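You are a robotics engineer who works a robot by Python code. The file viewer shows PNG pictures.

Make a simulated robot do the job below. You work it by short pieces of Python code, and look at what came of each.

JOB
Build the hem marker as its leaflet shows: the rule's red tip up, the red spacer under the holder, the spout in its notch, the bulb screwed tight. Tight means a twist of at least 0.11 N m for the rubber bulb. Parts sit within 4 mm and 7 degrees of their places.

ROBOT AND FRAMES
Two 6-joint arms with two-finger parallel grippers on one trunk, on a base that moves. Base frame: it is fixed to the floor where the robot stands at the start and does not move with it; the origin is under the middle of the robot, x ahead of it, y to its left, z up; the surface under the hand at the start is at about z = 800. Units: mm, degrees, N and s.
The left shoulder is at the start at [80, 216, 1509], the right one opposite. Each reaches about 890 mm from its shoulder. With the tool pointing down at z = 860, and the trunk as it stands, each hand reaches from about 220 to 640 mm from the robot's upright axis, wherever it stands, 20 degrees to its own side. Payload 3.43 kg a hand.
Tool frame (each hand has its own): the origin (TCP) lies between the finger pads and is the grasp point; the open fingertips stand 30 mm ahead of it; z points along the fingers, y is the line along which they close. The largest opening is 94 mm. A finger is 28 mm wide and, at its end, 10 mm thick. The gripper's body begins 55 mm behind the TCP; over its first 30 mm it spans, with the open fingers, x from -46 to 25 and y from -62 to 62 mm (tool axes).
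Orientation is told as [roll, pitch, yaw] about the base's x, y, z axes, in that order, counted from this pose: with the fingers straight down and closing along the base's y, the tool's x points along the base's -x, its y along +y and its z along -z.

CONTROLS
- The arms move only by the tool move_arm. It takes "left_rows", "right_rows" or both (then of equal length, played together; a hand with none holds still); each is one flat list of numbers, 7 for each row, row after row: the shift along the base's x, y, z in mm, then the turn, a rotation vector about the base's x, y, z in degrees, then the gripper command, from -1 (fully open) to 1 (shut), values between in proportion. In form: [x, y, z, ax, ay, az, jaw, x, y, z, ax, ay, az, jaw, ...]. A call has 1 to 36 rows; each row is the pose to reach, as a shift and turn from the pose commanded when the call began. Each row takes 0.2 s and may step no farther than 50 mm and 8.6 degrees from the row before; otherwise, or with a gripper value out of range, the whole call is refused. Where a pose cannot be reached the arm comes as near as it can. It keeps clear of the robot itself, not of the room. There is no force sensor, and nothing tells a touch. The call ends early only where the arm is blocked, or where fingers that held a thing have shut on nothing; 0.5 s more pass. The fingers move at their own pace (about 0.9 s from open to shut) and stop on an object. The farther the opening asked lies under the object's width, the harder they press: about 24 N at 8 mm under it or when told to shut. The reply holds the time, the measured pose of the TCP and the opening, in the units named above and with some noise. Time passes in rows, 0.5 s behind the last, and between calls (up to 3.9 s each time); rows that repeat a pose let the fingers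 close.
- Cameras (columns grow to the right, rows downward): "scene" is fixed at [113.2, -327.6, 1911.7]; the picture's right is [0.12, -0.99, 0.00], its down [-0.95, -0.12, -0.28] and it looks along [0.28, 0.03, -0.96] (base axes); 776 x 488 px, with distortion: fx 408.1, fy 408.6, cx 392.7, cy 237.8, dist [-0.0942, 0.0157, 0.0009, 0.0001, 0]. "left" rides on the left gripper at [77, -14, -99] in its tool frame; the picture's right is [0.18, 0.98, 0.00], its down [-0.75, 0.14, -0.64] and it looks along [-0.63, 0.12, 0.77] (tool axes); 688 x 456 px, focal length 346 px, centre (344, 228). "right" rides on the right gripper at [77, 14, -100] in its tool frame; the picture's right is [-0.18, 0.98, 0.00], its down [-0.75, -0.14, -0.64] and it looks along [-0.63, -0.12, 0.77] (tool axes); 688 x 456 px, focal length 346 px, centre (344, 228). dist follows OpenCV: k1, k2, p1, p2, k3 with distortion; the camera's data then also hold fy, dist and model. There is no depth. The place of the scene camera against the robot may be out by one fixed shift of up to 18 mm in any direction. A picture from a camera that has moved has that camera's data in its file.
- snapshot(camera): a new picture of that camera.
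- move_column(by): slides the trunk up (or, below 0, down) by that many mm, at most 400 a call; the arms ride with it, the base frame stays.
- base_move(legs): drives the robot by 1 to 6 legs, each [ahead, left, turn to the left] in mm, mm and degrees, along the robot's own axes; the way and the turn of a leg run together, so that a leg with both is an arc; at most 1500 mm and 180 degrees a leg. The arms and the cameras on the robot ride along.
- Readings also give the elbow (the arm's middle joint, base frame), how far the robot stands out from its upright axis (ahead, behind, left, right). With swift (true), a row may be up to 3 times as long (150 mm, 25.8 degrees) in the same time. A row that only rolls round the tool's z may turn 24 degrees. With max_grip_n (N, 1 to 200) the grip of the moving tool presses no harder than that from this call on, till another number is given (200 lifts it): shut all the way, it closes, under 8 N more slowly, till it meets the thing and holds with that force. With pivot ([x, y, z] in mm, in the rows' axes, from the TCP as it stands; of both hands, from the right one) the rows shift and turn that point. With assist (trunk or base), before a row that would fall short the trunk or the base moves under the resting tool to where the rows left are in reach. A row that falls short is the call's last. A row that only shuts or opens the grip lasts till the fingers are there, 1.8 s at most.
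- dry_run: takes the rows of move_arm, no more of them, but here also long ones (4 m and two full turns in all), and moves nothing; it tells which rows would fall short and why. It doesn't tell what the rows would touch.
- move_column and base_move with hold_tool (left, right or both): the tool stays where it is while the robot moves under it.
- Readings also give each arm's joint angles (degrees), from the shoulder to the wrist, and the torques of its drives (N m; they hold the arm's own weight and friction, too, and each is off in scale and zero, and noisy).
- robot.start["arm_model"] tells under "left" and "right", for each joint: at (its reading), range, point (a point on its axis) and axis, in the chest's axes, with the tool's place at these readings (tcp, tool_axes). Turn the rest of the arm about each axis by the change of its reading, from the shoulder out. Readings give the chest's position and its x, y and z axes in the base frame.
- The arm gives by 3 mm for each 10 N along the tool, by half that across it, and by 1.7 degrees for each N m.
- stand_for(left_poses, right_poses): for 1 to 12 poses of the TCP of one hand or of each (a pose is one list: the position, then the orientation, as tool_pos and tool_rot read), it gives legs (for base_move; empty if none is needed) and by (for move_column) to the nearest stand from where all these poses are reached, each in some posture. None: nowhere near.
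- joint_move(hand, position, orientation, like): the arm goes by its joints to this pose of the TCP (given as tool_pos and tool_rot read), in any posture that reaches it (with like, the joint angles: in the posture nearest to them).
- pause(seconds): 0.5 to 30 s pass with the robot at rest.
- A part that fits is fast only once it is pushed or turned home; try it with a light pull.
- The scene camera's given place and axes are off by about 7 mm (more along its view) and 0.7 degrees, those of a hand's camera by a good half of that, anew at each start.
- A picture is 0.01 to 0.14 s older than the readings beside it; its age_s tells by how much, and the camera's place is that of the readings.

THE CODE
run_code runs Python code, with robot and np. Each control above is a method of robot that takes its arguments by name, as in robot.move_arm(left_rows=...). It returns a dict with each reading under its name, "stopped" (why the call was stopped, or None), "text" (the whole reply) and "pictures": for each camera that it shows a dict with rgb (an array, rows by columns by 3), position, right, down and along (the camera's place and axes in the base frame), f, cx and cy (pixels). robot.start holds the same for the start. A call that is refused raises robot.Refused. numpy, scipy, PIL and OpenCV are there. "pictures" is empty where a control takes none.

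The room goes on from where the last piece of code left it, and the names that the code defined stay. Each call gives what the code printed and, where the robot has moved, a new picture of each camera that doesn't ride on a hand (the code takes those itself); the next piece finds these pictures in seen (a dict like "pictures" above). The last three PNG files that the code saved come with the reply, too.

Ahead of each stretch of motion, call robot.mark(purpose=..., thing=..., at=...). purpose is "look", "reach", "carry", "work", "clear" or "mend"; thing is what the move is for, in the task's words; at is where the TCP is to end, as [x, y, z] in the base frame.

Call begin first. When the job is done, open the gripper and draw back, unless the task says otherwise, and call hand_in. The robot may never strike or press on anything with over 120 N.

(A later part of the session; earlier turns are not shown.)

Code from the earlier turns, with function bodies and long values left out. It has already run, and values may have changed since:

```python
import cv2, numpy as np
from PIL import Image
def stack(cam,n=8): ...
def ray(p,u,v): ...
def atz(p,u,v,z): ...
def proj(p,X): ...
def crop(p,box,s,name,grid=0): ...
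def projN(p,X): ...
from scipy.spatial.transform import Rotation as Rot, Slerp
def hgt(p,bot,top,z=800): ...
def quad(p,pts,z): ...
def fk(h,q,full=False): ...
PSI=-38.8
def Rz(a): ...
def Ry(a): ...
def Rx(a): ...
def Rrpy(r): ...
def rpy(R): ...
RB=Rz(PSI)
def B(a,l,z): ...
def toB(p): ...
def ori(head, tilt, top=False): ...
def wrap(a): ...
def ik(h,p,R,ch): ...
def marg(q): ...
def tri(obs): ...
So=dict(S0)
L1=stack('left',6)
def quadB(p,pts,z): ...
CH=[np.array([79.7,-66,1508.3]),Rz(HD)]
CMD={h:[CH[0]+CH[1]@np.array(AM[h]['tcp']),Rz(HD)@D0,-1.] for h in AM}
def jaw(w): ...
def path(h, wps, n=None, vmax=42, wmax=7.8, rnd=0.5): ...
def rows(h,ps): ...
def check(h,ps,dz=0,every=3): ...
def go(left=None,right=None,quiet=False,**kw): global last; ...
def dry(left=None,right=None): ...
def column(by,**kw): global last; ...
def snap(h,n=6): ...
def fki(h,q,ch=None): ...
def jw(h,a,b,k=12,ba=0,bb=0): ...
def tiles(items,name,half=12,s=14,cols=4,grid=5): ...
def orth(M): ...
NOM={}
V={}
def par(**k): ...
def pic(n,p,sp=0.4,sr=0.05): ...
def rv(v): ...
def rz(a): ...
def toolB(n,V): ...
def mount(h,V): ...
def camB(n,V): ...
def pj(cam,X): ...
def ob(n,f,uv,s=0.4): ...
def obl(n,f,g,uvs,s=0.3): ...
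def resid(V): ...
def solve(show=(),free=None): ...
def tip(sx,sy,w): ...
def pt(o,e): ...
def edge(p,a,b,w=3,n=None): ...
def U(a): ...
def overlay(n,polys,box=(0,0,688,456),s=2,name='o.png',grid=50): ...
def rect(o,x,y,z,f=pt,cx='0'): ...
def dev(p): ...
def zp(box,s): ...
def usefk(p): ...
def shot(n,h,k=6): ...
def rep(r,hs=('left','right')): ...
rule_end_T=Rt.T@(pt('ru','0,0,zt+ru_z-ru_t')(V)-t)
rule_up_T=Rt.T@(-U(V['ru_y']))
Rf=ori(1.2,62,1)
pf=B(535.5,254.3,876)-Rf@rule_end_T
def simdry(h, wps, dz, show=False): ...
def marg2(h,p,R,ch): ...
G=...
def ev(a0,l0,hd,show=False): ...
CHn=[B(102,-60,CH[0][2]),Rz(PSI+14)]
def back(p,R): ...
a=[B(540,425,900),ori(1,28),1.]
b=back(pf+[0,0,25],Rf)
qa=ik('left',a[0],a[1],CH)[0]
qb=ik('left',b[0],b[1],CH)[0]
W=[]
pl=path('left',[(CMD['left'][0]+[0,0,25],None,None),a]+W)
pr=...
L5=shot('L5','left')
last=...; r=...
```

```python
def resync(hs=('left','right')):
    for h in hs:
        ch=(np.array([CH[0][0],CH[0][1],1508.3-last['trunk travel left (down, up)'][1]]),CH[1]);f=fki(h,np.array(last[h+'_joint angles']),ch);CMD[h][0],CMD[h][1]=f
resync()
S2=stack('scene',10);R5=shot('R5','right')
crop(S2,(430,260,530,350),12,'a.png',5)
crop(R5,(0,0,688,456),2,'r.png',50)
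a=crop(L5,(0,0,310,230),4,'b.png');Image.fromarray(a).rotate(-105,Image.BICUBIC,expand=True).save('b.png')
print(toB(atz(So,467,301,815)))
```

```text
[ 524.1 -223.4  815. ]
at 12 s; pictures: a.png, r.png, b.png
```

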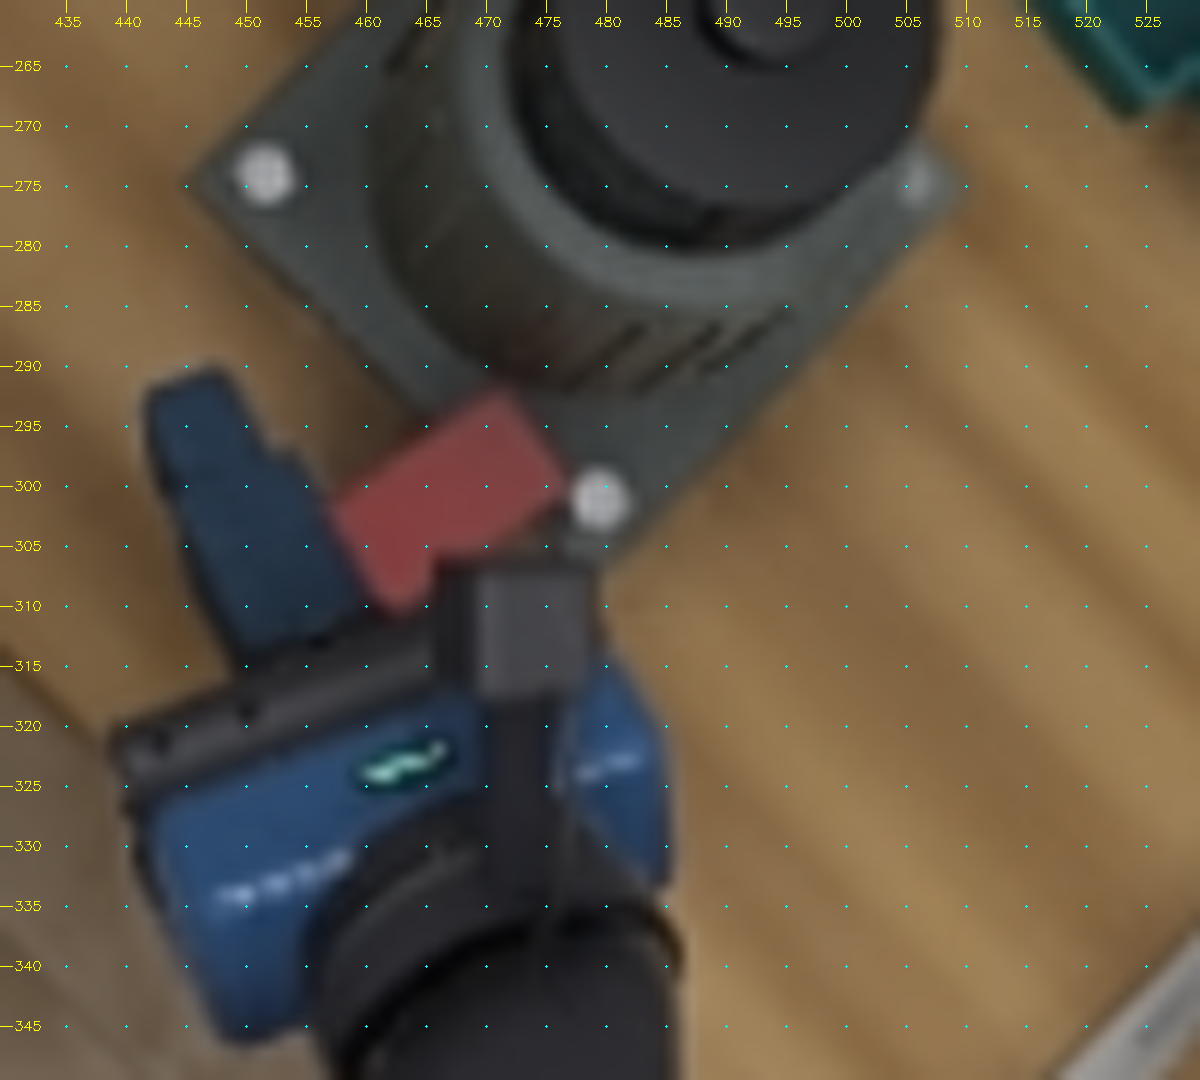

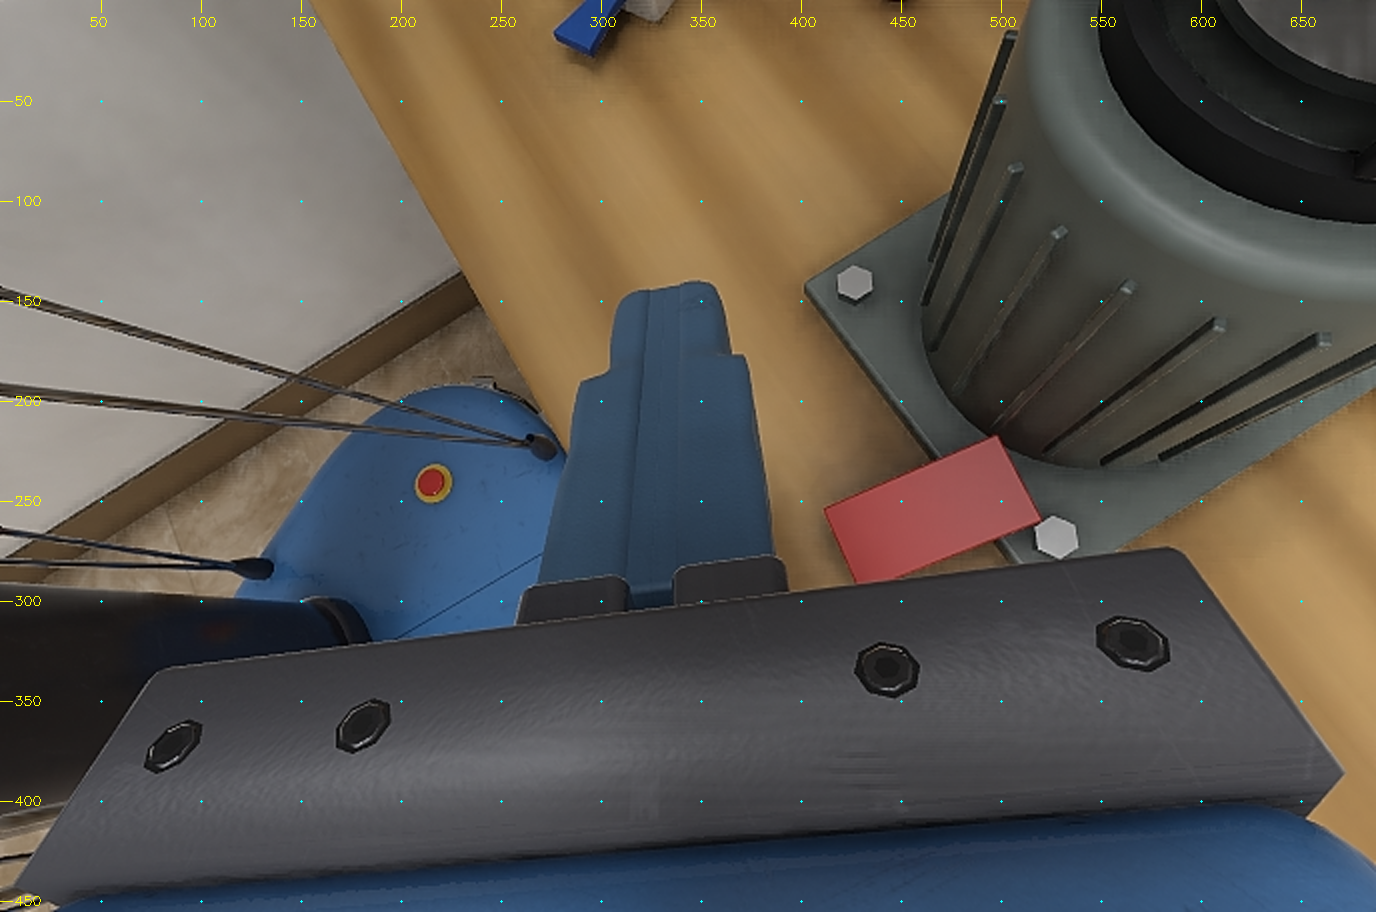

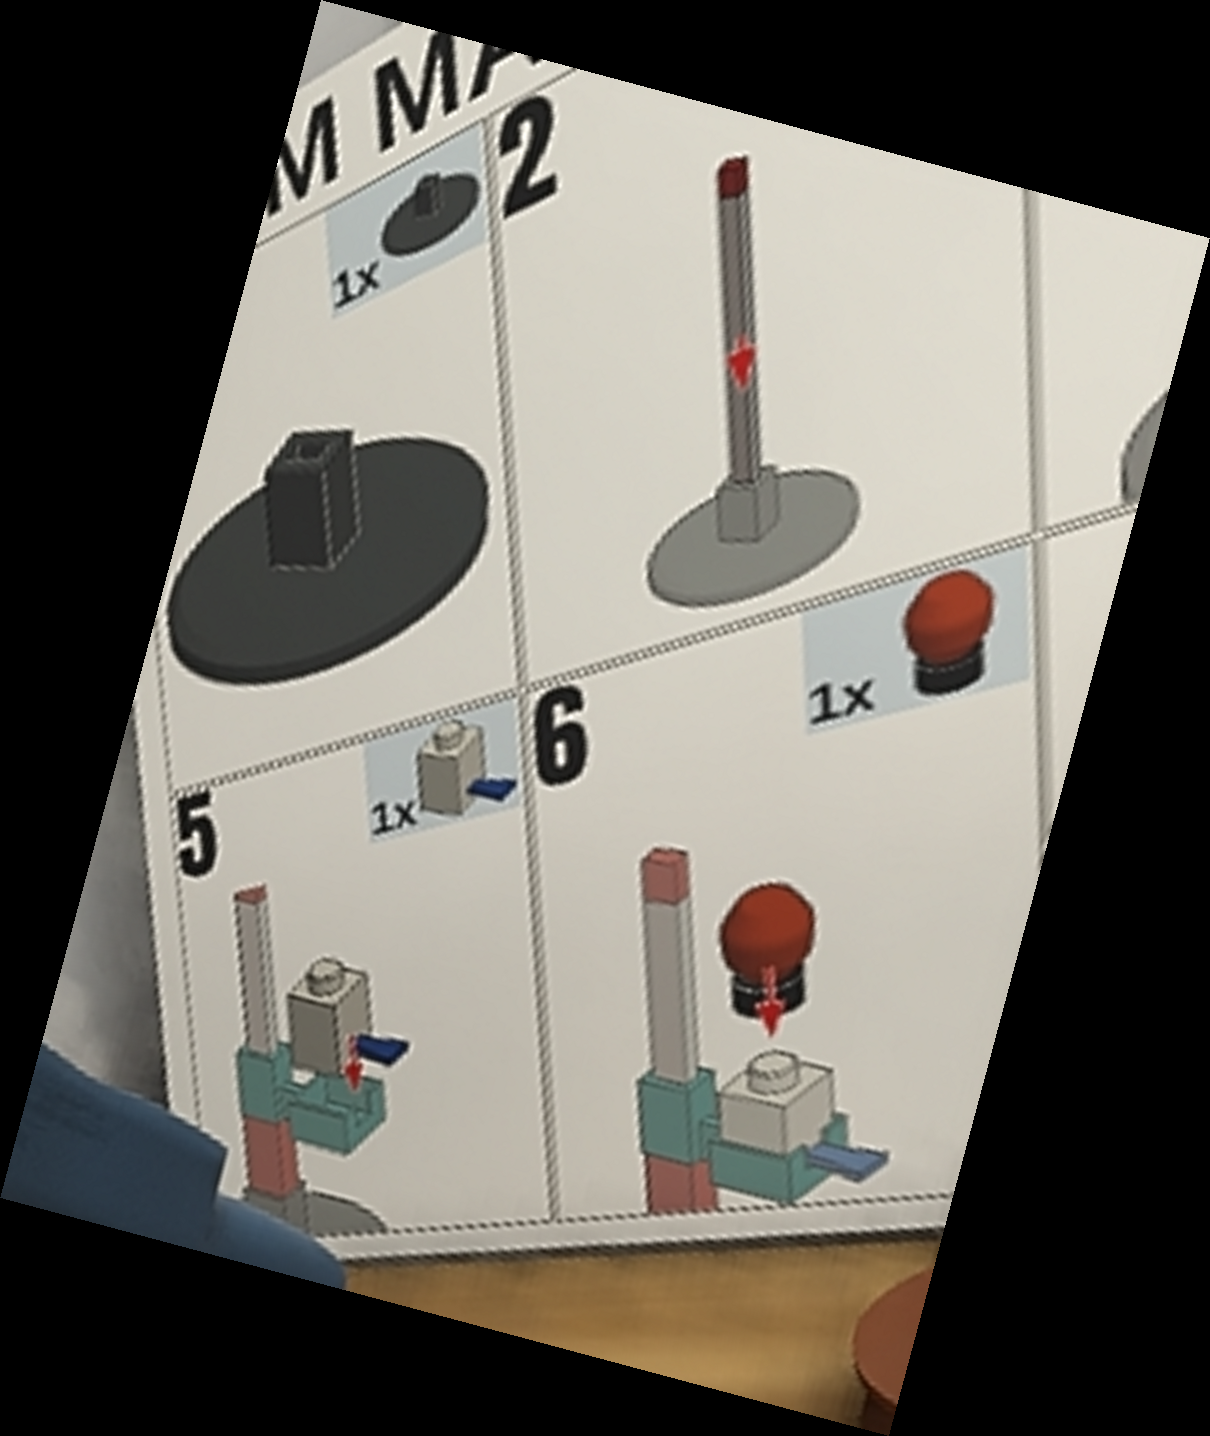

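```python
crop(R5,(395,200,550,310),9,'a.png',10)
crop(R5,(390,90,500,200),9,'b.png',10)
def lin(p,a,b,w=2):
    e,k=edge(p,a,b,w);return e
def inter(e,f):
    l=np.cross(np.cross([*e[0],1],[*e[1],1]),np.cross([*f[0],1],[*f[1],1]));return l[:2]/l[2]
E=[lin(R5,(415,253),(495,219)),lin(R5,(500,221),(518,257)),lin(R5,(516,261),(446,289)),lin(R5,(427,288),(413,258))]
print([inter(E[i-1],E[i]) for i in range(4)])
def atzB(n,uv,z):
    c,M=camB(n,V);d=M@np.array([(uv[0]-343.5)/346.1,(uv[1]-227.5)/346.1,1]);return c+d*(z-c[2])/d[2]
for z in (820,824,828,832,836):
    Q=np.array([atzB('R5',inter(E[i-1],E[i]),z) for i in range(4)]);print(z,Q.mean(0),np.linalg.norm(np.roll(Q,-1,0)-Q,axis=1))
def pt6(o,e):
    c=compile(e,'','eval')
    return lambda V:np.array([V[o+'_a'],V[o+'_l'],V[o+'_z']])+rz(V[o+'_y'])@rv([V[o+'_r'],V[o+'_p'],0])@np.array(eval(c,{},V),float)
par(fs_a=(525,20),fs_l=(-222,20),fs_z=(818,10),fs_y=(-10,10),fs_r=(0,5),fs_p=(-8,20))
C4=rect('fs','sp_h/2','sp_X','sp_Y',pt6)
for i,(a_,b_) in enumerate([(3,0),(0,1),(1,2),(2,3)]): obl('R5',C4[a_],C4[b_],E[i],.25)
solve(['fs_'],free=['fs_']);print(np.array([f(V) for f in C4]),np.array([f(V) for f in rect('fs','sp_h/2','sp_X','-sp_Y',pt6)]))
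print('plate',atzB('R5',(401,143),801.5),atzB('R5',(508,281),801.5),'bolt',atzB('R5',(528,268),813),'motor',[atzB('R5',u,808) for u in [(461,160),(480,200),(520,228),(560,234)]])
```

```text
[array([412.1, 254.4]), array([497.8, 217.2]), array([520. , 259.6]), array([429.9, 294.8])]
820 [ 524.1 -219.5  820. ] [56.7 28.  56.4 26.3]
824 [ 523.1 -219.7  824. ] [55.7 27.5 55.3 25.8]
828 [ 522.1 -219.9  828. ] [54.6 27.  54.3 25.3]
832 [ 521.1 -220.1  832. ] [53.6 26.4 53.2 24.8]
836 [ 520.1 -220.3  836. ] [52.5 25.9 52.2 24.3]
rms 0.47
fs_a=524.86(0.27) fs_l=-219.90(0.36) fs_z=813.27(0.55) fs_y=-10.11(0.40) fs_r=-0.27(2.15) fs_p=-13.85(2.38)
[[ 551.  -210.8  829. ]
 [ 546.2 -237.3  829.1]
 [ 494.3 -228.1  816.1]
 [ 499.  -201.6  816. ]] [[ 555.4 -211.7  810.5]
 [ 550.7 -238.2  810.6]
 [ 498.7 -229.   797.6]
 [ 503.5 -202.5  797.5]]
plate [ 539.1 -126.3  801.5] [ 541.9 -245.4  801.5] bolt [ 552.8 -244.3  813. ] motor [array([ 563.4, -163.2,  808. ]), array([ 556.9, -193.4,  808. ]), array([ 566.2, -221.9,  808. ]), array([ 583.4, -237.4,  808. ])]
at 12 s; pictures: a.png, b.png
```

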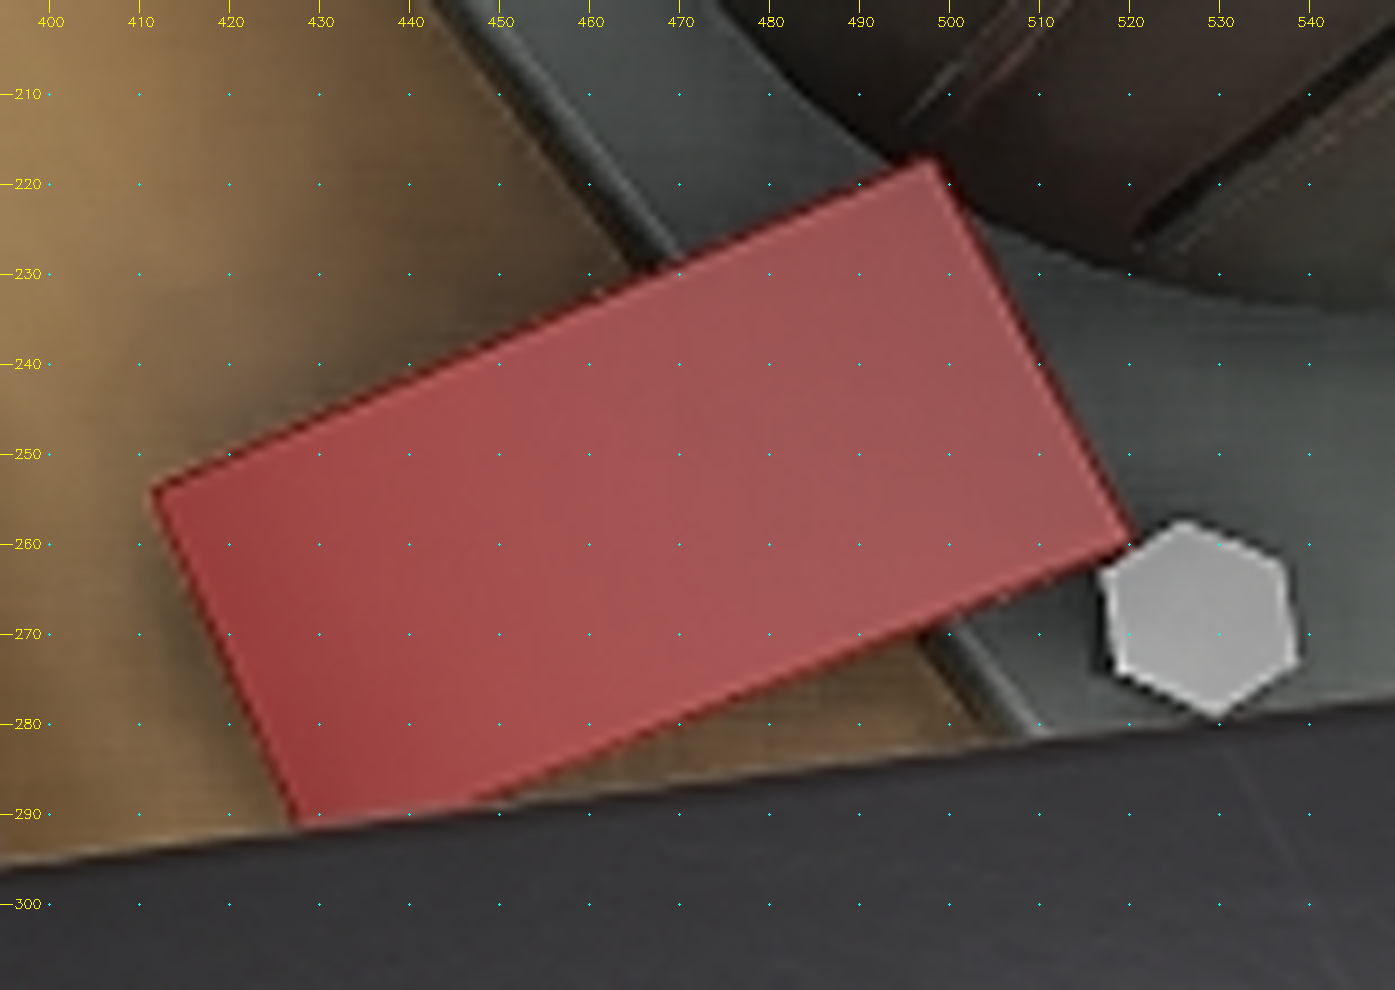

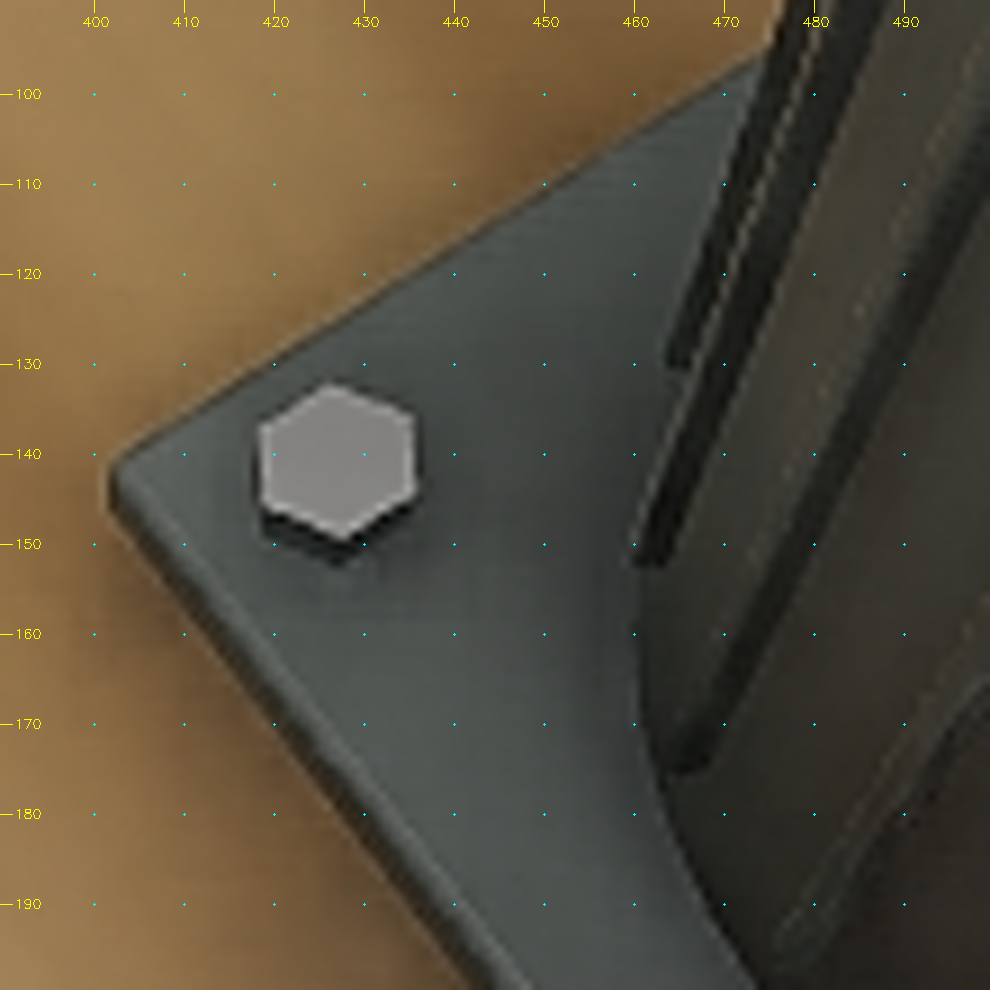

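```python
def boxpts(x,y,z,st=6):
    g=np.meshgrid(*[np.linspace(a,b,max(2,int(abs(b-a)/st)+1)) for a,b in (x,y,z)]);return np.stack(g,-1).reshape(-1,3)
def cloud(h,p,R,w,ch=None,arm=True):
    s=-1 if h=='left' else 1;P_=[]
    for k in (1,-1): P_+=[boxpts((-14,14),(k*w/2,k*(w/2+11)),(5,30)),boxpts((-15,15),(k*w/2,k*(w/2+19)),(-55,5))]
    P_+=[boxpts((-46,25),(-50,50),(-115,-55),10),boxpts((-40,40),(-40,40),(-240,-115),16),boxpts((62,100),(s*14-16,s*14+18),(-128,-86),10)]
    X=np.vstack(P_)@R.T+p
    if arm:
        ch=ch or CH;q=ik(h,p,R,ch)[0];pts=fk(h,q,True)[2];pts=[ch[0]+ch[1]@x for x in pts]
        sp=np.random.RandomState(0).randn(60,3);sp/=np.linalg.norm(sp,axis=1)[:,None]
        X=np.vstack([X]+[pts[i]+(pts[j]-pts[i])*t+r_*sp for i,j,r_ in ((4,5,38),(3,4,48),(2,3,50)) for t in np.linspace(0,1,9)])
    return X@RB
def cyl(X,c,r_,z0,z1):
    dr=np.hypot(X[:,0]-c[0],X[:,1]-c[1])-r_;dz=np.maximum(X[:,2]-z1,z0-X[:,2]);return (np.hypot(np.maximum(dr,0),np.maximum(dz,0))+np.minimum(np.maximum(dr,dz),0)).min()
OB={'motor':((611,-191),58,800,988),'bottle':((557,32),27,800,863),'bulb':((712,372),22,800,866),'socket':((535.5,254.3),21,800,860),'disc':((535.5,254.3),75,800,812)}
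def clear(h,ps,w=None,ch=None):
    res={}
    for i,(p,R,j) in enumerate(ps):
        X=cloud(h,p,R,w if w is not None else (1-j)*47,ch)
        d={k:cyl(X,*v) for k,v in OB.items()};d['wall']=555-X[:,1].max();m=X[:,0]>415;d['table']=X[m,2].min()-801.5 if m.any() else 999
        for k in d:
            if d[k]<res.get(k,(60,0))[0]: res[k]=(round(float(d[k]),1),i)
    print(h,'clear',res)
Rg=ori(-10.1,36);pg=RB@(np.array([524.3,-219.8,836])-17*U(-10.1))
pre=[pg-Rg[:,2]*30+[0,0,12],Rg,jaw(50)]
pr=path('right',jw('right',CMD['right'],pre));check('right',pr);clear('right',pr+[[pg,Rg,jaw(46)]])
for z in (895,1000,1150):
    p=B(523,254,z);R=ori(1,64,1);print(ik('right',p,R,CHn)[0],marg2('right',p,R,CHn))
for P_ in [(B(523,254,1150),ori(1,64,1)),(B(523,254,895),ori(1,64,1)),(B(475,254,920),ori(1,64,1))]:
    print(robot.dry_run(right_rows=rows('right',[back(*P_)]))['text'])
```

```text
0 [ 471. -190.  913.] [ 27. -15.   0. 103.  52. -92.  83.] m23 el [ 126. -190. 1089.] wr [ 404. -338. 1039.]
3 [ 466. -191.  877.] [ 19. -17.   0. 104.  38. -83.  70.] m32 el [ 111. -193. 1092.] wr [ 406. -303. 1038.]
6 [ 463. -199.  856.] [ 13. -19.   0. 106.  26. -75.  59.] m40 el [  98. -199. 1094.] wr [ 403. -273. 1038.]
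9 [ 466. -208.  848.] [  6. -21.   0. 107.  14. -68.  48.] m40 el [  85. -207. 1097.] wr [ 397. -246. 1037.]
12 [ 474. -215.  851.] [  0. -23.   0. 108.   3. -61.  38.] m39 el [  75. -217. 1100.] wr [ 388. -222. 1038.]
15 [ 484. -216.  864.] [ -6. -24.   0. 109.  -8. -54.  28.] m38 el [  66. -228. 1103.] wr [ 378. -202. 1038.]
17 [ 490. -214.  872.] [ -9. -25.   0. 110. -13. -51.  23.] m37 el [  62. -234. 1104.] wr [ 372. -192. 1038.]
right clear {'motor': (11.0, 18), 'table': (2.0, 18)}
Traceback (most recent call last):
  File "code25", line 28, in <module>
    p=B(523,254,z);R=ori(1,64,1);print(ik('right',p,R,CHn)[0],marg2('right',p,R,CHn))
                                       ~~~~~~~~~~~~~~~~~~~^^^
IndexError: list index out of range
at 12 s; pictures: none, as the robot has not moved
```

```python
CHm=[CHn[0]-[0,0,120],CHn[1]]
def back2(p,R):
    M=CH[1]@CHm[1].T;return [CH[0]+M@(p-CHm[0]),M@R,1.]
for P_ in [(B(523,254,1150),ori(1,64,1)),(B(470,254,1150),ori(1,64,1)),(B(523,254,1000),ori(1,64,1)),(B(523,254,895),ori(1,64,1)),(B(475,254,920),ori(1,64,1))]:
    q=ik('right',*P_,CHm)[0];pts=fk('right',q,True)[2]
    print(q,marg2('right',*P_,CHm),pts[3],pts[5],robot.dry_run(right_rows=rows('right',[back2(*P_)]),left_rows=rows('left',[back2(B(498,380,1000),ori(-35,70,1))]))['text'])
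```

```text
[ -63.9   36.9    0.    93.8  -62.   -97.6 -131.8] -27.658731242636303 [ 188.5    6.5 -267.3] [304.8 244.4 -88.4] right hand would fall short: row 1 (row 1: joint 6 at its end (1 is at the shoulder); short by 306.0 mm and 46.0 degrees; no clear posture reaches the last pose from here; it does with the base -71.0 mm ahead and 71.0 to the left; it does with the tool turned by [22.0, 5.0, 19.0] degrees about the base axes; with assist the robot looks for a place from which the rows are in reach)
[ -69.8   35.8    0.    95.9  -65.7 -102.  -130.8] -45.30810773094532 [ 163.2   11.7 -272. ] [253.4 257.2 -88.4] right hand would fall short: row 1 (row 1: joint 6 at its end (1 is at the shoulder); short by 316.0 mm and 48.0 degrees; no clear posture reaches the last pose from here; it does with the base -141.0 mm ahead and 141.0 to the left; with assist the robot looks for a place from which the rows are in reach)
[ -63.9   27.4    0.    81.2  -61.2  -87.  -112.4] -38.47914210629454 [ 167.4  -36.4 -304.6] [ 304.9  244.4 -238.3] right hand would fall short: row 1 (row 1: joint 6 at its end (1 is at the shoulder); short by 256.0 mm and 46.0 degrees; no clear posture reaches the last pose from here; it does with the base -71.0 mm ahead and 71.0 to the left; it does with the tool turned by [24.0, 18.0, 0.0] degrees about the base axes; with assist the robot looks for a place from which the rows are in reach)
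[-63.9  26.4   0.   63.8 -63.4 -78.4 -96. ] -38.93930301360154 [ 165.3  -40.9 -307.8] [ 304.9  244.4 -343.3] right hand would fall short: row 1 (row 1: joint 6 at its end (1 is at the shoulder); short by 234.0 mm and 46.0 degrees; no clear posture reaches the last pose from here; it does with the base -71.0 mm ahead and 71.0 to the left; it does with the tool turned by [24.0, 18.0, 0.0] degrees about the base axes; with assist the robot looks for a place from which the rows are in reach)
[-69.3  24.6   0.   71.2 -63.3 -85.6 -98.6] -51.48418962505435 [ 145.2  -42.8 -313.8] [ 258.3  256.  -318.3] right hand would fall short: row 1 (row 1: joint 6 at its end (1 is at the shoulder); short by 246.0 mm and 47.0 degrees; no clear posture reaches the last pose from here; it does with the base 0.0 mm ahead and 200.0 to the left; with assist the robot looks for a place from which the rows are in reach)
at 12 s; pictures: scene
```

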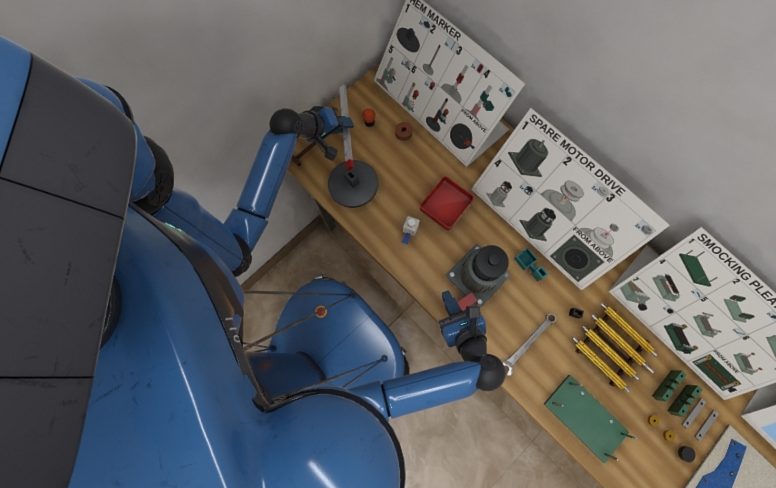

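```python
def marg2(h,p,R,ch):
    q=ik(h,p,R,ch)
    if not q: return -99
    q=q[0];r_=364.3*np.sin(np.radians(q[1]+5.83));ex=79.8+r_*np.cos(np.radians(q[0]));ey=215.7+r_*np.sin(np.radians(q[0]))
    return min(marg(q),(np.hypot(max(ex,0)/200,max(ey,0)/178)-1)*178*.7)
res=[]
for a_ in (500,520,540,560,580,600):
  for l_ in (-300,-315,-330,-345):
    for h1 in (-20,-15,-10,-5,0,5,10):
        c=np.array([a_,l_,0.]);Ps=[(RB@(c-18*U(h1)+[0,0,840]),ori(h1,64,1),jaw(50)),(RB@(c-25*U(h1)+[0,0,895]),ori(h1,64,1),jaw(50)),(RB@(c-25*U(h1+90)+[0,0,895]),ori(h1+90,60,1),jaw(45)),(RB@(c-16*U(h1+90)+[0,0,856]),ori(h1+90,60,1),jaw(45))]
        m=[marg2('right',p,R,CH) for p,R,j in Ps];res.append((min(m),a_,l_,h1,np.round(m)))
res.sort(key=lambda x:-x[0])
for x in res[:12]: print(x)
for nm,h,P_ in [('boP','left',(B(557,32,865),ori(27,15))),('sp','right',(B(536,238,1165),ori(91,60,1))),('sp','right',(B(536,238,912),ori(91,60,1)))]:
    for ch in (CHn,CHm):
        q=ik(h,*P_,ch)[0];print(nm,q,marg2(h,*P_,ch),fk(h,q,True)[2][3])
```

```text
(np.float64(7.755609542155545), 600, -300, -20, array([ 8., 13., 18., 13.]))
(np.float64(7.356301319207249), 580, -300, -20, array([ 7., 12., 16., 19.]))
(np.float64(6.889548981088671), 560, -300, -20, array([ 7., 11., 14., 20.]))
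(np.float64(6.365088025199569), 540, -300, -20, array([ 6., 10., 12., 17.]))
(np.float64(5.791772389480073), 520, -300, -20, array([ 6.,  9., 10., 15.]))
(np.float64(5.173844327341595), 500, -300, -20, array([ 5.,  8.,  7., 13.]))
(np.float64(4.489383370282118), 600, -315, -20, array([ 4., 10., 17.,  9.]))
(np.float64(3.76881985604588), 580, -315, -20, array([ 4.,  9., 15., 16.]))
(np.float64(2.9116590129860764), 560, -315, -20, array([ 3.,  8., 13., 19.]))
(np.float64(1.9130472791517068), 540, -315, -20, array([ 2.,  7., 11., 17.]))
(np.float64(1.3428762671153347), 600, -330, -20, array([ 1.,  8., 17.,  4.]))
(np.float64(0.7689723958088202), 520, -315, -20, array([ 1.,  5.,  9., 14.]))
boP [-36.8   9.6   0.   80.9 -11.5 -80.8  50.7] 23.04315053295929 [ 157.6  157.5 -350.9]
boP [ -36.8   11.1    0.   100.6  -11.6 -101.6   46.4] 13.35842568907151 [ 164.9  152.1 -348.3]
sp [-31.3  19.2   0.  105.2  39.4 -77.5 142.8] 29.209982639438465 [ 211.6 -135.5 -329.8]
sp [-31.3  30.7   0.  112.4  38.4 -92.1 154.5] 17.46958821120637 [ 265.1 -103.  -292.5]
sp [-31.3  15.3   0.   64.1  58.4 -46.7 104.7] 33.47966487261597 [ 192.3 -147.2 -339.4]
sp [-31.3  13.2   0.   88.9  45.2 -60.9 126.8] 31.55883727444576 [ 181.3 -153.9 -344.1]
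at 12 s; pictures: none, as the robot has not moved
```

```python
def m3(p,R):
    q=ik('right',p,R,CH);return min(marg2('right',p,R,CH),abs(q[0][5])-15) if q else -99
res=[]
for a_,l_ in [(a_,l_) for a_ in (500,530,560,590) for l_ in (-285,-300,-320)]+[(480,-60),(500,-50)]:
  for t1 in (45,55,64):
    for h1,h2 in [(h,h+90) for h in range(-20,41,5)]+[(h+90,h) for h in range(-20,41,10)]:
        c=np.array([a_,l_,0.]);Ps=[(RB@(c-16*U(h1)+[0,0,845]),ori(h1,t1,1)),(RB@(c-25*U(h1)+[0,0,900]),ori(h1,t1,1)),(RB@(c-25*U(h2)+[0,0,895]),ori(h2,60,1)),(RB@(c-16*U(h2)+[0,0,856]),ori(h2,60,1))]
        m=[m3(p,R) for p,R in Ps];res.append((round(min(m),1),a_,l_,t1,h1,h2,np.round(m),ik('right',*Ps[0],CH)[0].round() if m[0]>-99 else 0))
res.sort(key=lambda x:-x[0])
for x in res[:25]: print(x)
```

```text
(np.float64(30.5), 500, -50, 45, 80, -10, array([33., 30., 47., 47.]), array([ -3.,  -8.,   0.,  87.,  46., -74.,  91.]))
(np.float64(29.8), 500, -50, 64, 80, -10, array([36., 30., 47., 47.]), array([  5.,  -5.,   0.,  74.,  67., -77.,  72.]))
(np.float64(29.7), 500, -50, 45, -10, 80, array([46., 42., 30., 33.]), array([ -52.,  -14.,    0.,   93.,  -44.,  -61., -104.]))
(np.float64(29.7), 500, -50, 55, -10, 80, array([46., 47., 30., 33.]), array([-56., -14.,   0.,  87., -59., -61., -90.]))
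(np.float64(29.7), 500, -50, 64, -10, 80, array([47., 45., 30., 33.]), array([-60., -13.,   0.,  81., -71., -62., -78.]))
(np.float64(29.3), 500, -50, 55, 80, -10, array([33., 29., 47., 47.]), array([  1.,  -7.,   0.,  81.,  57., -75.,  81.]))
(np.float64(29.2), 500, -50, 45, 70, -20, array([31., 29., 37., 42.]), array([ -5., -12.,   0.,  91.,  45., -66.,  99.]))
(np.float64(28.5), 500, -50, 45, -5, 85, array([42., 41., 28., 34.]), array([ -50.,  -15.,    0.,   94.,  -43.,  -57., -109.]))
(np.float64(28.5), 500, -50, 55, -5, 85, array([40., 45., 28., 34.]), array([-54., -16.,   0.,  89., -59., -55., -94.]))
(np.float64(28.5), 500, -50, 64, -5, 85, array([41., 46., 28., 34.]), array([-58., -15.,   0.,  83., -73., -56., -80.]))
(np.float64(27.5), 480, -60, 45, 80, -10, array([30., 27., 44., 46.]), array([ -1., -11.,   0.,  90.,  46., -75.,  89.]))
(np.float64(27.2), 480, -60, 45, 70, -20, array([29., 27., 35., 40.]), array([ -3., -15.,   0.,  94.,  46., -67.,  97.]))
(np.float64(26.6), 500, -50, 45, -15, 75, array([49., 41., 27., 30.]), array([-53., -12.,   0.,  91., -45., -66., -99.]))
(np.float64(26.6), 500, -50, 55, -15, 75, array([49., 42., 27., 30.]), array([-58., -11.,   0.,  85., -58., -66., -87.]))
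(np.float64(26.6), 500, -50, 64, -15, 75, array([46., 41., 27., 30.]), array([-61., -10.,   0.,  79., -70., -68., -76.]))
(np.float64(26.5), 480, -60, 45, -5, 85, array([43., 38., 26., 32.]), array([ -52.,  -19.,    0.,   96.,  -44.,  -58., -106.]))
(np.float64(26.5), 480, -60, 55, -5, 85, array([42., 43., 26., 32.]), array([-57., -19.,   0.,  91., -59., -57., -91.]))
(np.float64(26.5), 480, -60, 64, -5, 85, array([44., 43., 26., 32.]), array([-61., -18.,   0.,  85., -72., -59., -78.]))
(np.float64(25.8), 500, -50, 55, 70, -20, array([29., 26., 37., 42.]), array([ -0., -12.,   0.,  86.,  58., -65.,  87.]))
(np.float64(25.2), 480, -60, 55, 80, -10, array([29., 25., 44., 46.]), array([  4., -10.,   0.,  84.,  57., -77.,  80.]))
(np.float64(25.1), 480, -60, 45, -10, 80, array([48., 40., 25., 29.]), array([ -54.,  -17.,    0.,   95.,  -45.,  -63., -101.]))
(np.float64(25.1), 480, -60, 55, -10, 80, array([47., 45., 25., 29.]), array([-59., -17.,   0.,  90., -59., -62., -88.]))
(np.float64(25.1), 480, -60, 64, -10, 80, array([44., 42., 25., 29.]), array([-63., -15.,   0.,  83., -71., -65., -76.]))
(np.float64(25.1), 500, -50, 45, 90, 0, array([33., 25., 39., 34.]), array([ -2.,  -3.,   0.,  83.,  46., -82.,  83.]))
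(np.float64(24.9), 480, -60, 64, 80, -10, array([31., 25., 44., 46.]), array([  7.,  -8.,   0.,  77.,  66., -79.,  71.]))
at 12 s; pictures: none, as the robot has not moved
```

```python
for x in [x for x in res if x[2]<-200][:14]: print(x)
for x in [x for x in res if x[2]>-200 and min(x[4],x[5])>25][:6]: print(x)
```

```text
(np.float64(17.4), 590, -285, 45, -20, 70, array([21., 17., 18., 20.]), array([   1.,  -13.,    0.,   92.,  -21.,  -37., -151.]))
(np.float64(14.6), 560, -285, 45, -20, 70, array([21., 18., 15., 20.]), array([   2.,  -17.,    0.,   96.,  -21.,  -36., -151.]))
(np.float64(12.9), 590, -300, 45, -20, 70, array([16., 13., 17., 16.]), array([   5.,  -13.,    0.,   92.,  -17.,  -36., -156.]))
(np.float64(12.3), 560, -300, 45, -20, 70, array([15., 12., 14., 20.]), array([   5.,  -17.,    0.,   95.,  -17.,  -35., -157.]))
(np.float64(11.6), 530, -285, 45, -20, 70, array([20., 18., 12., 17.]), array([   2.,  -22.,    0.,   99.,  -21.,  -35., -151.]))
(np.float64(10.5), 530, -300, 45, -20, 70, array([14., 12., 11., 16.]), array([   6.,  -22.,    0.,   99.,  -16.,  -34., -158.]))
(np.float64(10.2), 590, -285, 55, -20, 70, array([10., 18., 18., 20.]), array([  -0.,  -15.,    0.,   88.,  -39.,  -25., -132.]))
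(np.float64(9.3), 560, -285, 55, -20, 70, array([ 9., 17., 15., 20.]), array([  -0.,  -19.,    0.,   91.,  -41.,  -24., -131.]))
(np.float64(8.5), 500, -285, 45, -20, 70, array([18., 18.,  9., 14.]), array([   3.,  -26.,    0.,  101.,  -21.,  -33., -150.]))
(np.float64(8.1), 530, -285, 55, -20, 70, array([ 8., 16., 12., 17.]), array([   0.,  -23.,    0.,   94.,  -43.,  -23., -129.]))
(np.float64(8.1), 590, -300, 55, -20, 70, array([ 8., 17., 17., 16.]), array([   3.,  -15.,    0.,   88.,  -34.,  -23., -139.]))
(np.float64(7.4), 500, -300, 45, -20, 70, array([13., 10.,  7., 13.]), array([   8.,  -26.,    0.,  101.,  -15.,  -32., -159.]))
(np.float64(7.0), 590, -285, 45, 70, -20, array([27., 18., 12.,  7.]), array([ 30.,  13.,   0.,  63.,  44., -88.,  72.]))
(np.float64(7.0), 590, -285, 55, 70, -20, array([22., 18., 12.,  7.]), array([ 33.,  17.,   0.,  52.,  52., -89.,  64.]))
(np.float64(4.3), 500, -50, 45, 35, 125, array([15., 12.,  4., 11.]), array([-23., -21.,   0.,  98.,  17., -34., 157.]))
(np.float64(4.3), 500, -50, 55, 35, 125, array([ 6., 14.,  4., 11.]), array([-21., -23.,   0.,  94.,  36., -21., 137.]))
(np.float64(4.2), 500, -50, 45, 130, 40, array([14.,  4., 15., 10.]), array([  -7.,   15.,    0.,   60.,   37., -101.,   55.]))
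(np.float64(2.6), 500, -50, 45, 40, 130, array([22., 24.,  3., 10.]), array([-19., -21.,   0.,  98.,  26., -37., 143.]))
(np.float64(2.6), 500, -50, 55, 40, 130, array([12., 19.,  3., 10.]), array([-17., -22.,   0.,  94.,  48., -27., 121.]))
(np.float64(2.6), 500, -50, 64, 40, 130, array([ 9., 13.,  3., 10.]), array([-14., -22.,   0.,  88.,  80., -24.,  88.]))
at 12 s; pictures: none, as the robot has not moved
```

```python
Rg=ori(-10.1,45);pg=RB@(np.array([524.3,-219.8,835])-23*U(-10.1))
pre=[pg-Rg[:,2]*25+[0,0,15],Rg,jaw(50)]
Wr=jw('right',CMD['right'],pre)
for i,w in enumerate(Wr): w[0][2]=max(w[0][2],921+(pre[0][2]-921)*(i+1)/len(Wr));w[2]=jaw(50) if i>5 else w[2]
pr=path('right',Wr)
pl=path('left',jw('left',CMD['left'],b))
n=max(len(pl),len(pr));pr=path('right',Wr,n=n);pl=path('left',jw('left',CMD['left'],b),n=n)
check('right',pr);clear('right',pr+[[pg,Rg,jaw(46)]]);print(min((p+R@rule_end_T)[2] for p,R,j in pl))
if dry(pl,pr):
    robot.mark(purpose='mend',thing='red spacer',at=pg.round().tolist())
    go(pl,pr);R6=shot('R6','right');L6=shot('L6','left')
    overlay('R6',[C4,rect('fs','sp_h/2','sp_X','-sp_Y',pt6)],(220,0,480,260),5,'r.png',10)
    overlay('L6',[rect('so','so_X','so_Y','zt+so_z')],name='l.png')
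```

```text
0 [ 470. -190.  919.] [ 27. -16.   0. 104.  52. -92.  84.] m23 el [ 124. -189. 1090.] wr [ 404. -337. 1045.]
3 [ 462. -194.  909.] [ 19. -19.   0. 112.  36. -86.  78.] m29 el [ 101. -190. 1094.] wr [ 401. -299. 1074.]
6 [ 458. -207.  899.] [ 12. -22.   0. 116.  21. -80.  68.] m31 el [  82. -197. 1098.] wr [ 394. -267. 1084.]
9 [ 459. -220.  890.] [  5. -24.   0. 117.   9. -71.  58.] m30 el [  66. -206. 1103.] wr [ 383. -240. 1079.]
12 [ 466. -226.  882.] [ -1. -26.   0. 115.  -3. -61.  48.] m32 el [  53. -219. 1107.] wr [ 370. -218. 1063.]
15 [ 476. -223.  874.] [ -7. -28.   0. 111. -14. -48.  40.] m36 el [  45. -233. 1110.] wr [ 355. -199. 1037.]
18 [ 484. -213.  868.] [-12. -28.   0. 107. -24. -38.  35.] m30 el [  43. -245. 1112.] wr [ 342. -187. 1013.]
right clear {'motor': (14.8, 19), 'table': (2.4, 19)}
887.7103633542549
every row is in reach
left cmd [ 585.6  193.3 1046. ] fkerr [ 0.7 -0.3  0.8] [ 0.3 -0.2  0.1] merr [0.4 0.3 0. ] w 17.7 q [6.9, -20.5, 0.0, 125.5, 23.8, -46.8, 153.5] tq [-0.09, 3.61, 0.41, 7.04, 0.51, 1.0, 0.0]
right cmd [ 484.3 -212.7  867.7] fkerr [-1.9  0.2 -0. ] [-0.   0.2 -0.2] merr [-2.5  0.2 -0.1] w 49.7 q [-12.3, -28.4, 0.0, 107.0, -24.6, -38.5, 35.3] tq [0.23, -0.68, 0.39, 6.87, -0.2, 0.7, 0.01]
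t 16.2 stopped None trunk [-780.0, 60.0]
at 16 s; pictures: scene, r.png, l.png
```

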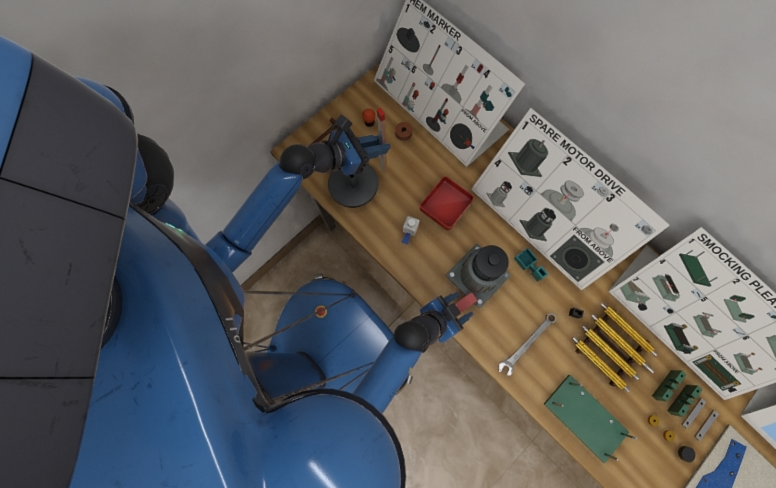

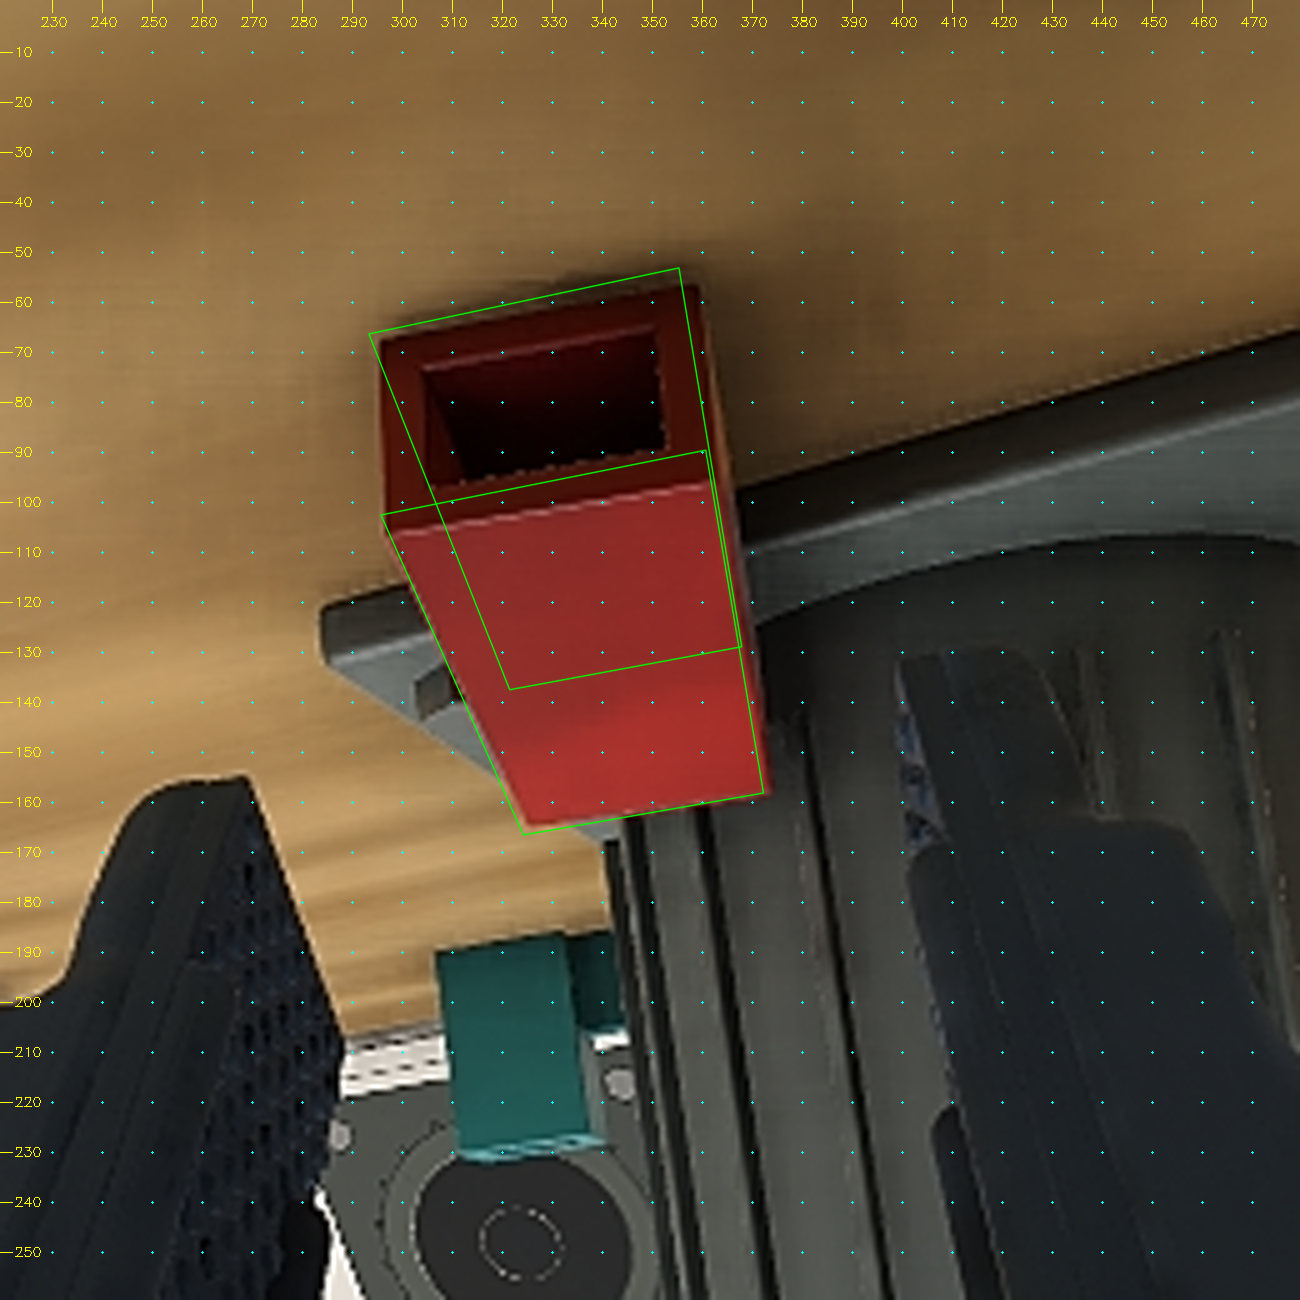

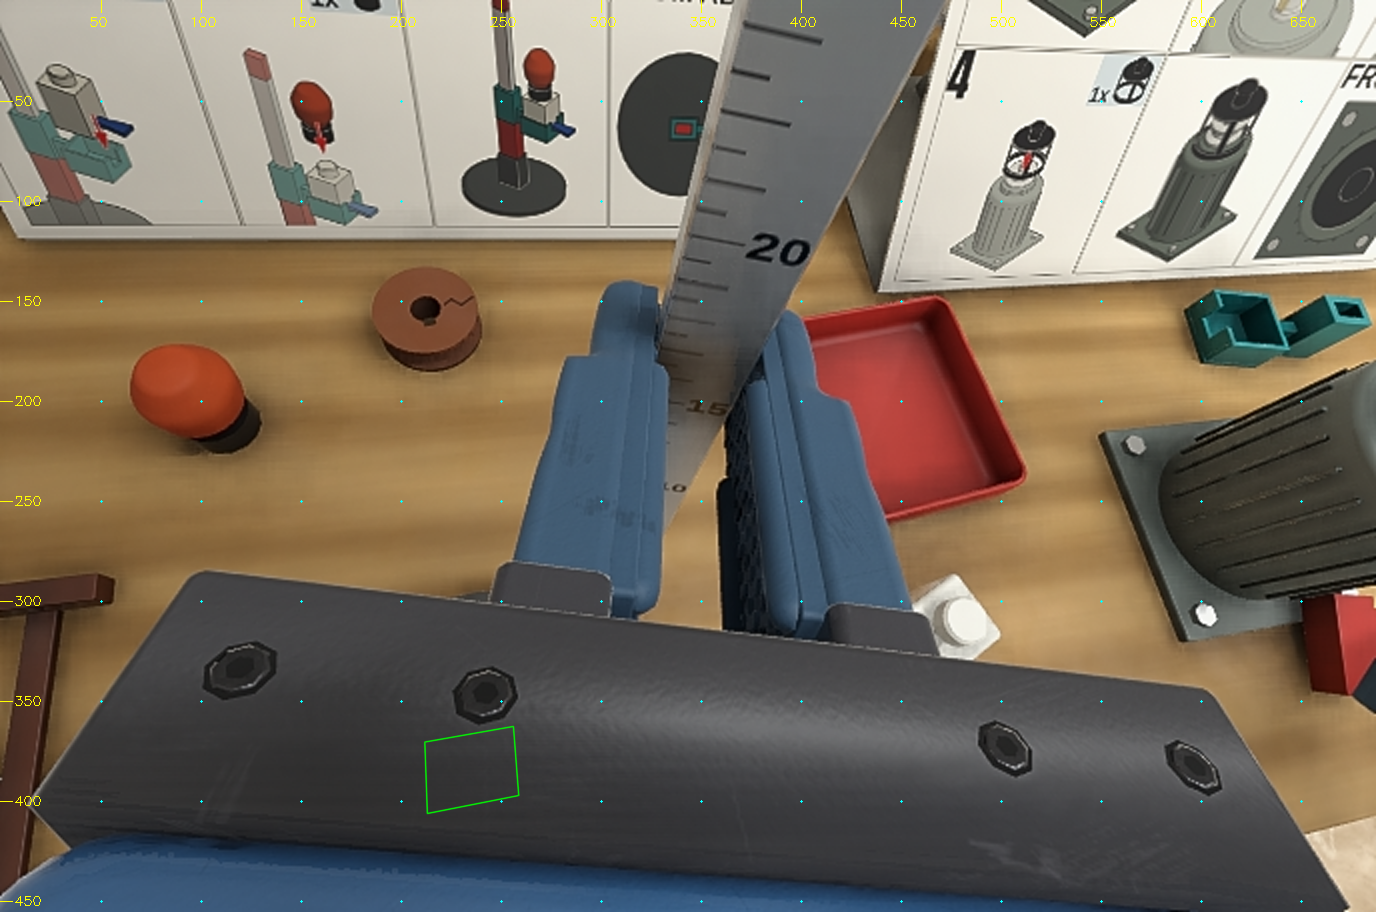

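```python
z=zp((220,0),5)
for e,uv in [('-sp_h/2,-sp_X,-sp_Y',z(379,340)),('-sp_h/2,sp_X,-sp_Y',z(699,283)),('-sp_h/2,-sp_X,sp_Y',z(386,535)),('-sp_h/2,sp_X,sp_Y',z(728,479)),('sp_h/2,-sp_X,sp_Y',z(527,828)),('sp_h/2,sp_X,sp_Y',z(771,793))]: ob('R6',pt6('fs',e),uv,.6)
for e,uv in [('-ho_X,ho_Y,zt',z(434,951)),('ho_X,ho_Y,zt',z(565,930)),('-ho_X,ho_Y,zt+ho_h',z(456,1150))]: ob('R6',pt('ho',e),uv,.5)
solve(['left','right','zt','fs_','sp_','ho_'])
crop(L6,(585,135,688,195),12,'a.png',5)
crop(L6,(55,160,145,235),10,'b.png',5)
tiles([(L6,(480,310)),(L1,(45,125))],'c.png',50,7,2,10)
```

```text
rms 0.56
 outlier R6 [365.1  95.3] [-1.8  0. ]
left_0=-2.65(0.42) left_1=-1.62(0.25) left_2=6.71(0.66) left_3=0.14(0.07) left_4=0.01(0.11) left_5=-0.43(0.11)
right_0=-4.47(0.41) right_1=1.23(0.21) right_2=5.46(0.66) right_3=-0.17(0.06) right_4=0.04(0.09) right_5=0.11(0.08)
zt=800.38(0.58)
fs_a=524.59(0.55) fs_l=-218.97(0.38) fs_z=814.24(0.58) fs_y=-9.73(0.18) fs_r=1.61(0.43) fs_p=-10.82(0.38)
sp_a=505.29(0.35) sp_l=-339.81(0.45) sp_y=65.88(0.16) sp_h=54.26(0.24) sp_X=13.47(0.07) sp_Y=9.52(0.06) sp_x=9.82(0.07) sp_w=5.82(0.06)
ho_a=723.08(0.72) ho_l=-304.66(0.62) ho_y=82.11(0.23) ho_h=43.65(0.37) ho_X=14.43(0.12) ho_Y=10.46(0.16) ho_x=9.77(0.14) ho_w=5.80(0.18) ho_d=54.05(0.29) ho_c=21.58(0.12) ho_k=24.77(0.39)
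at 16 s; pictures: a.png, b.png, c.png
```

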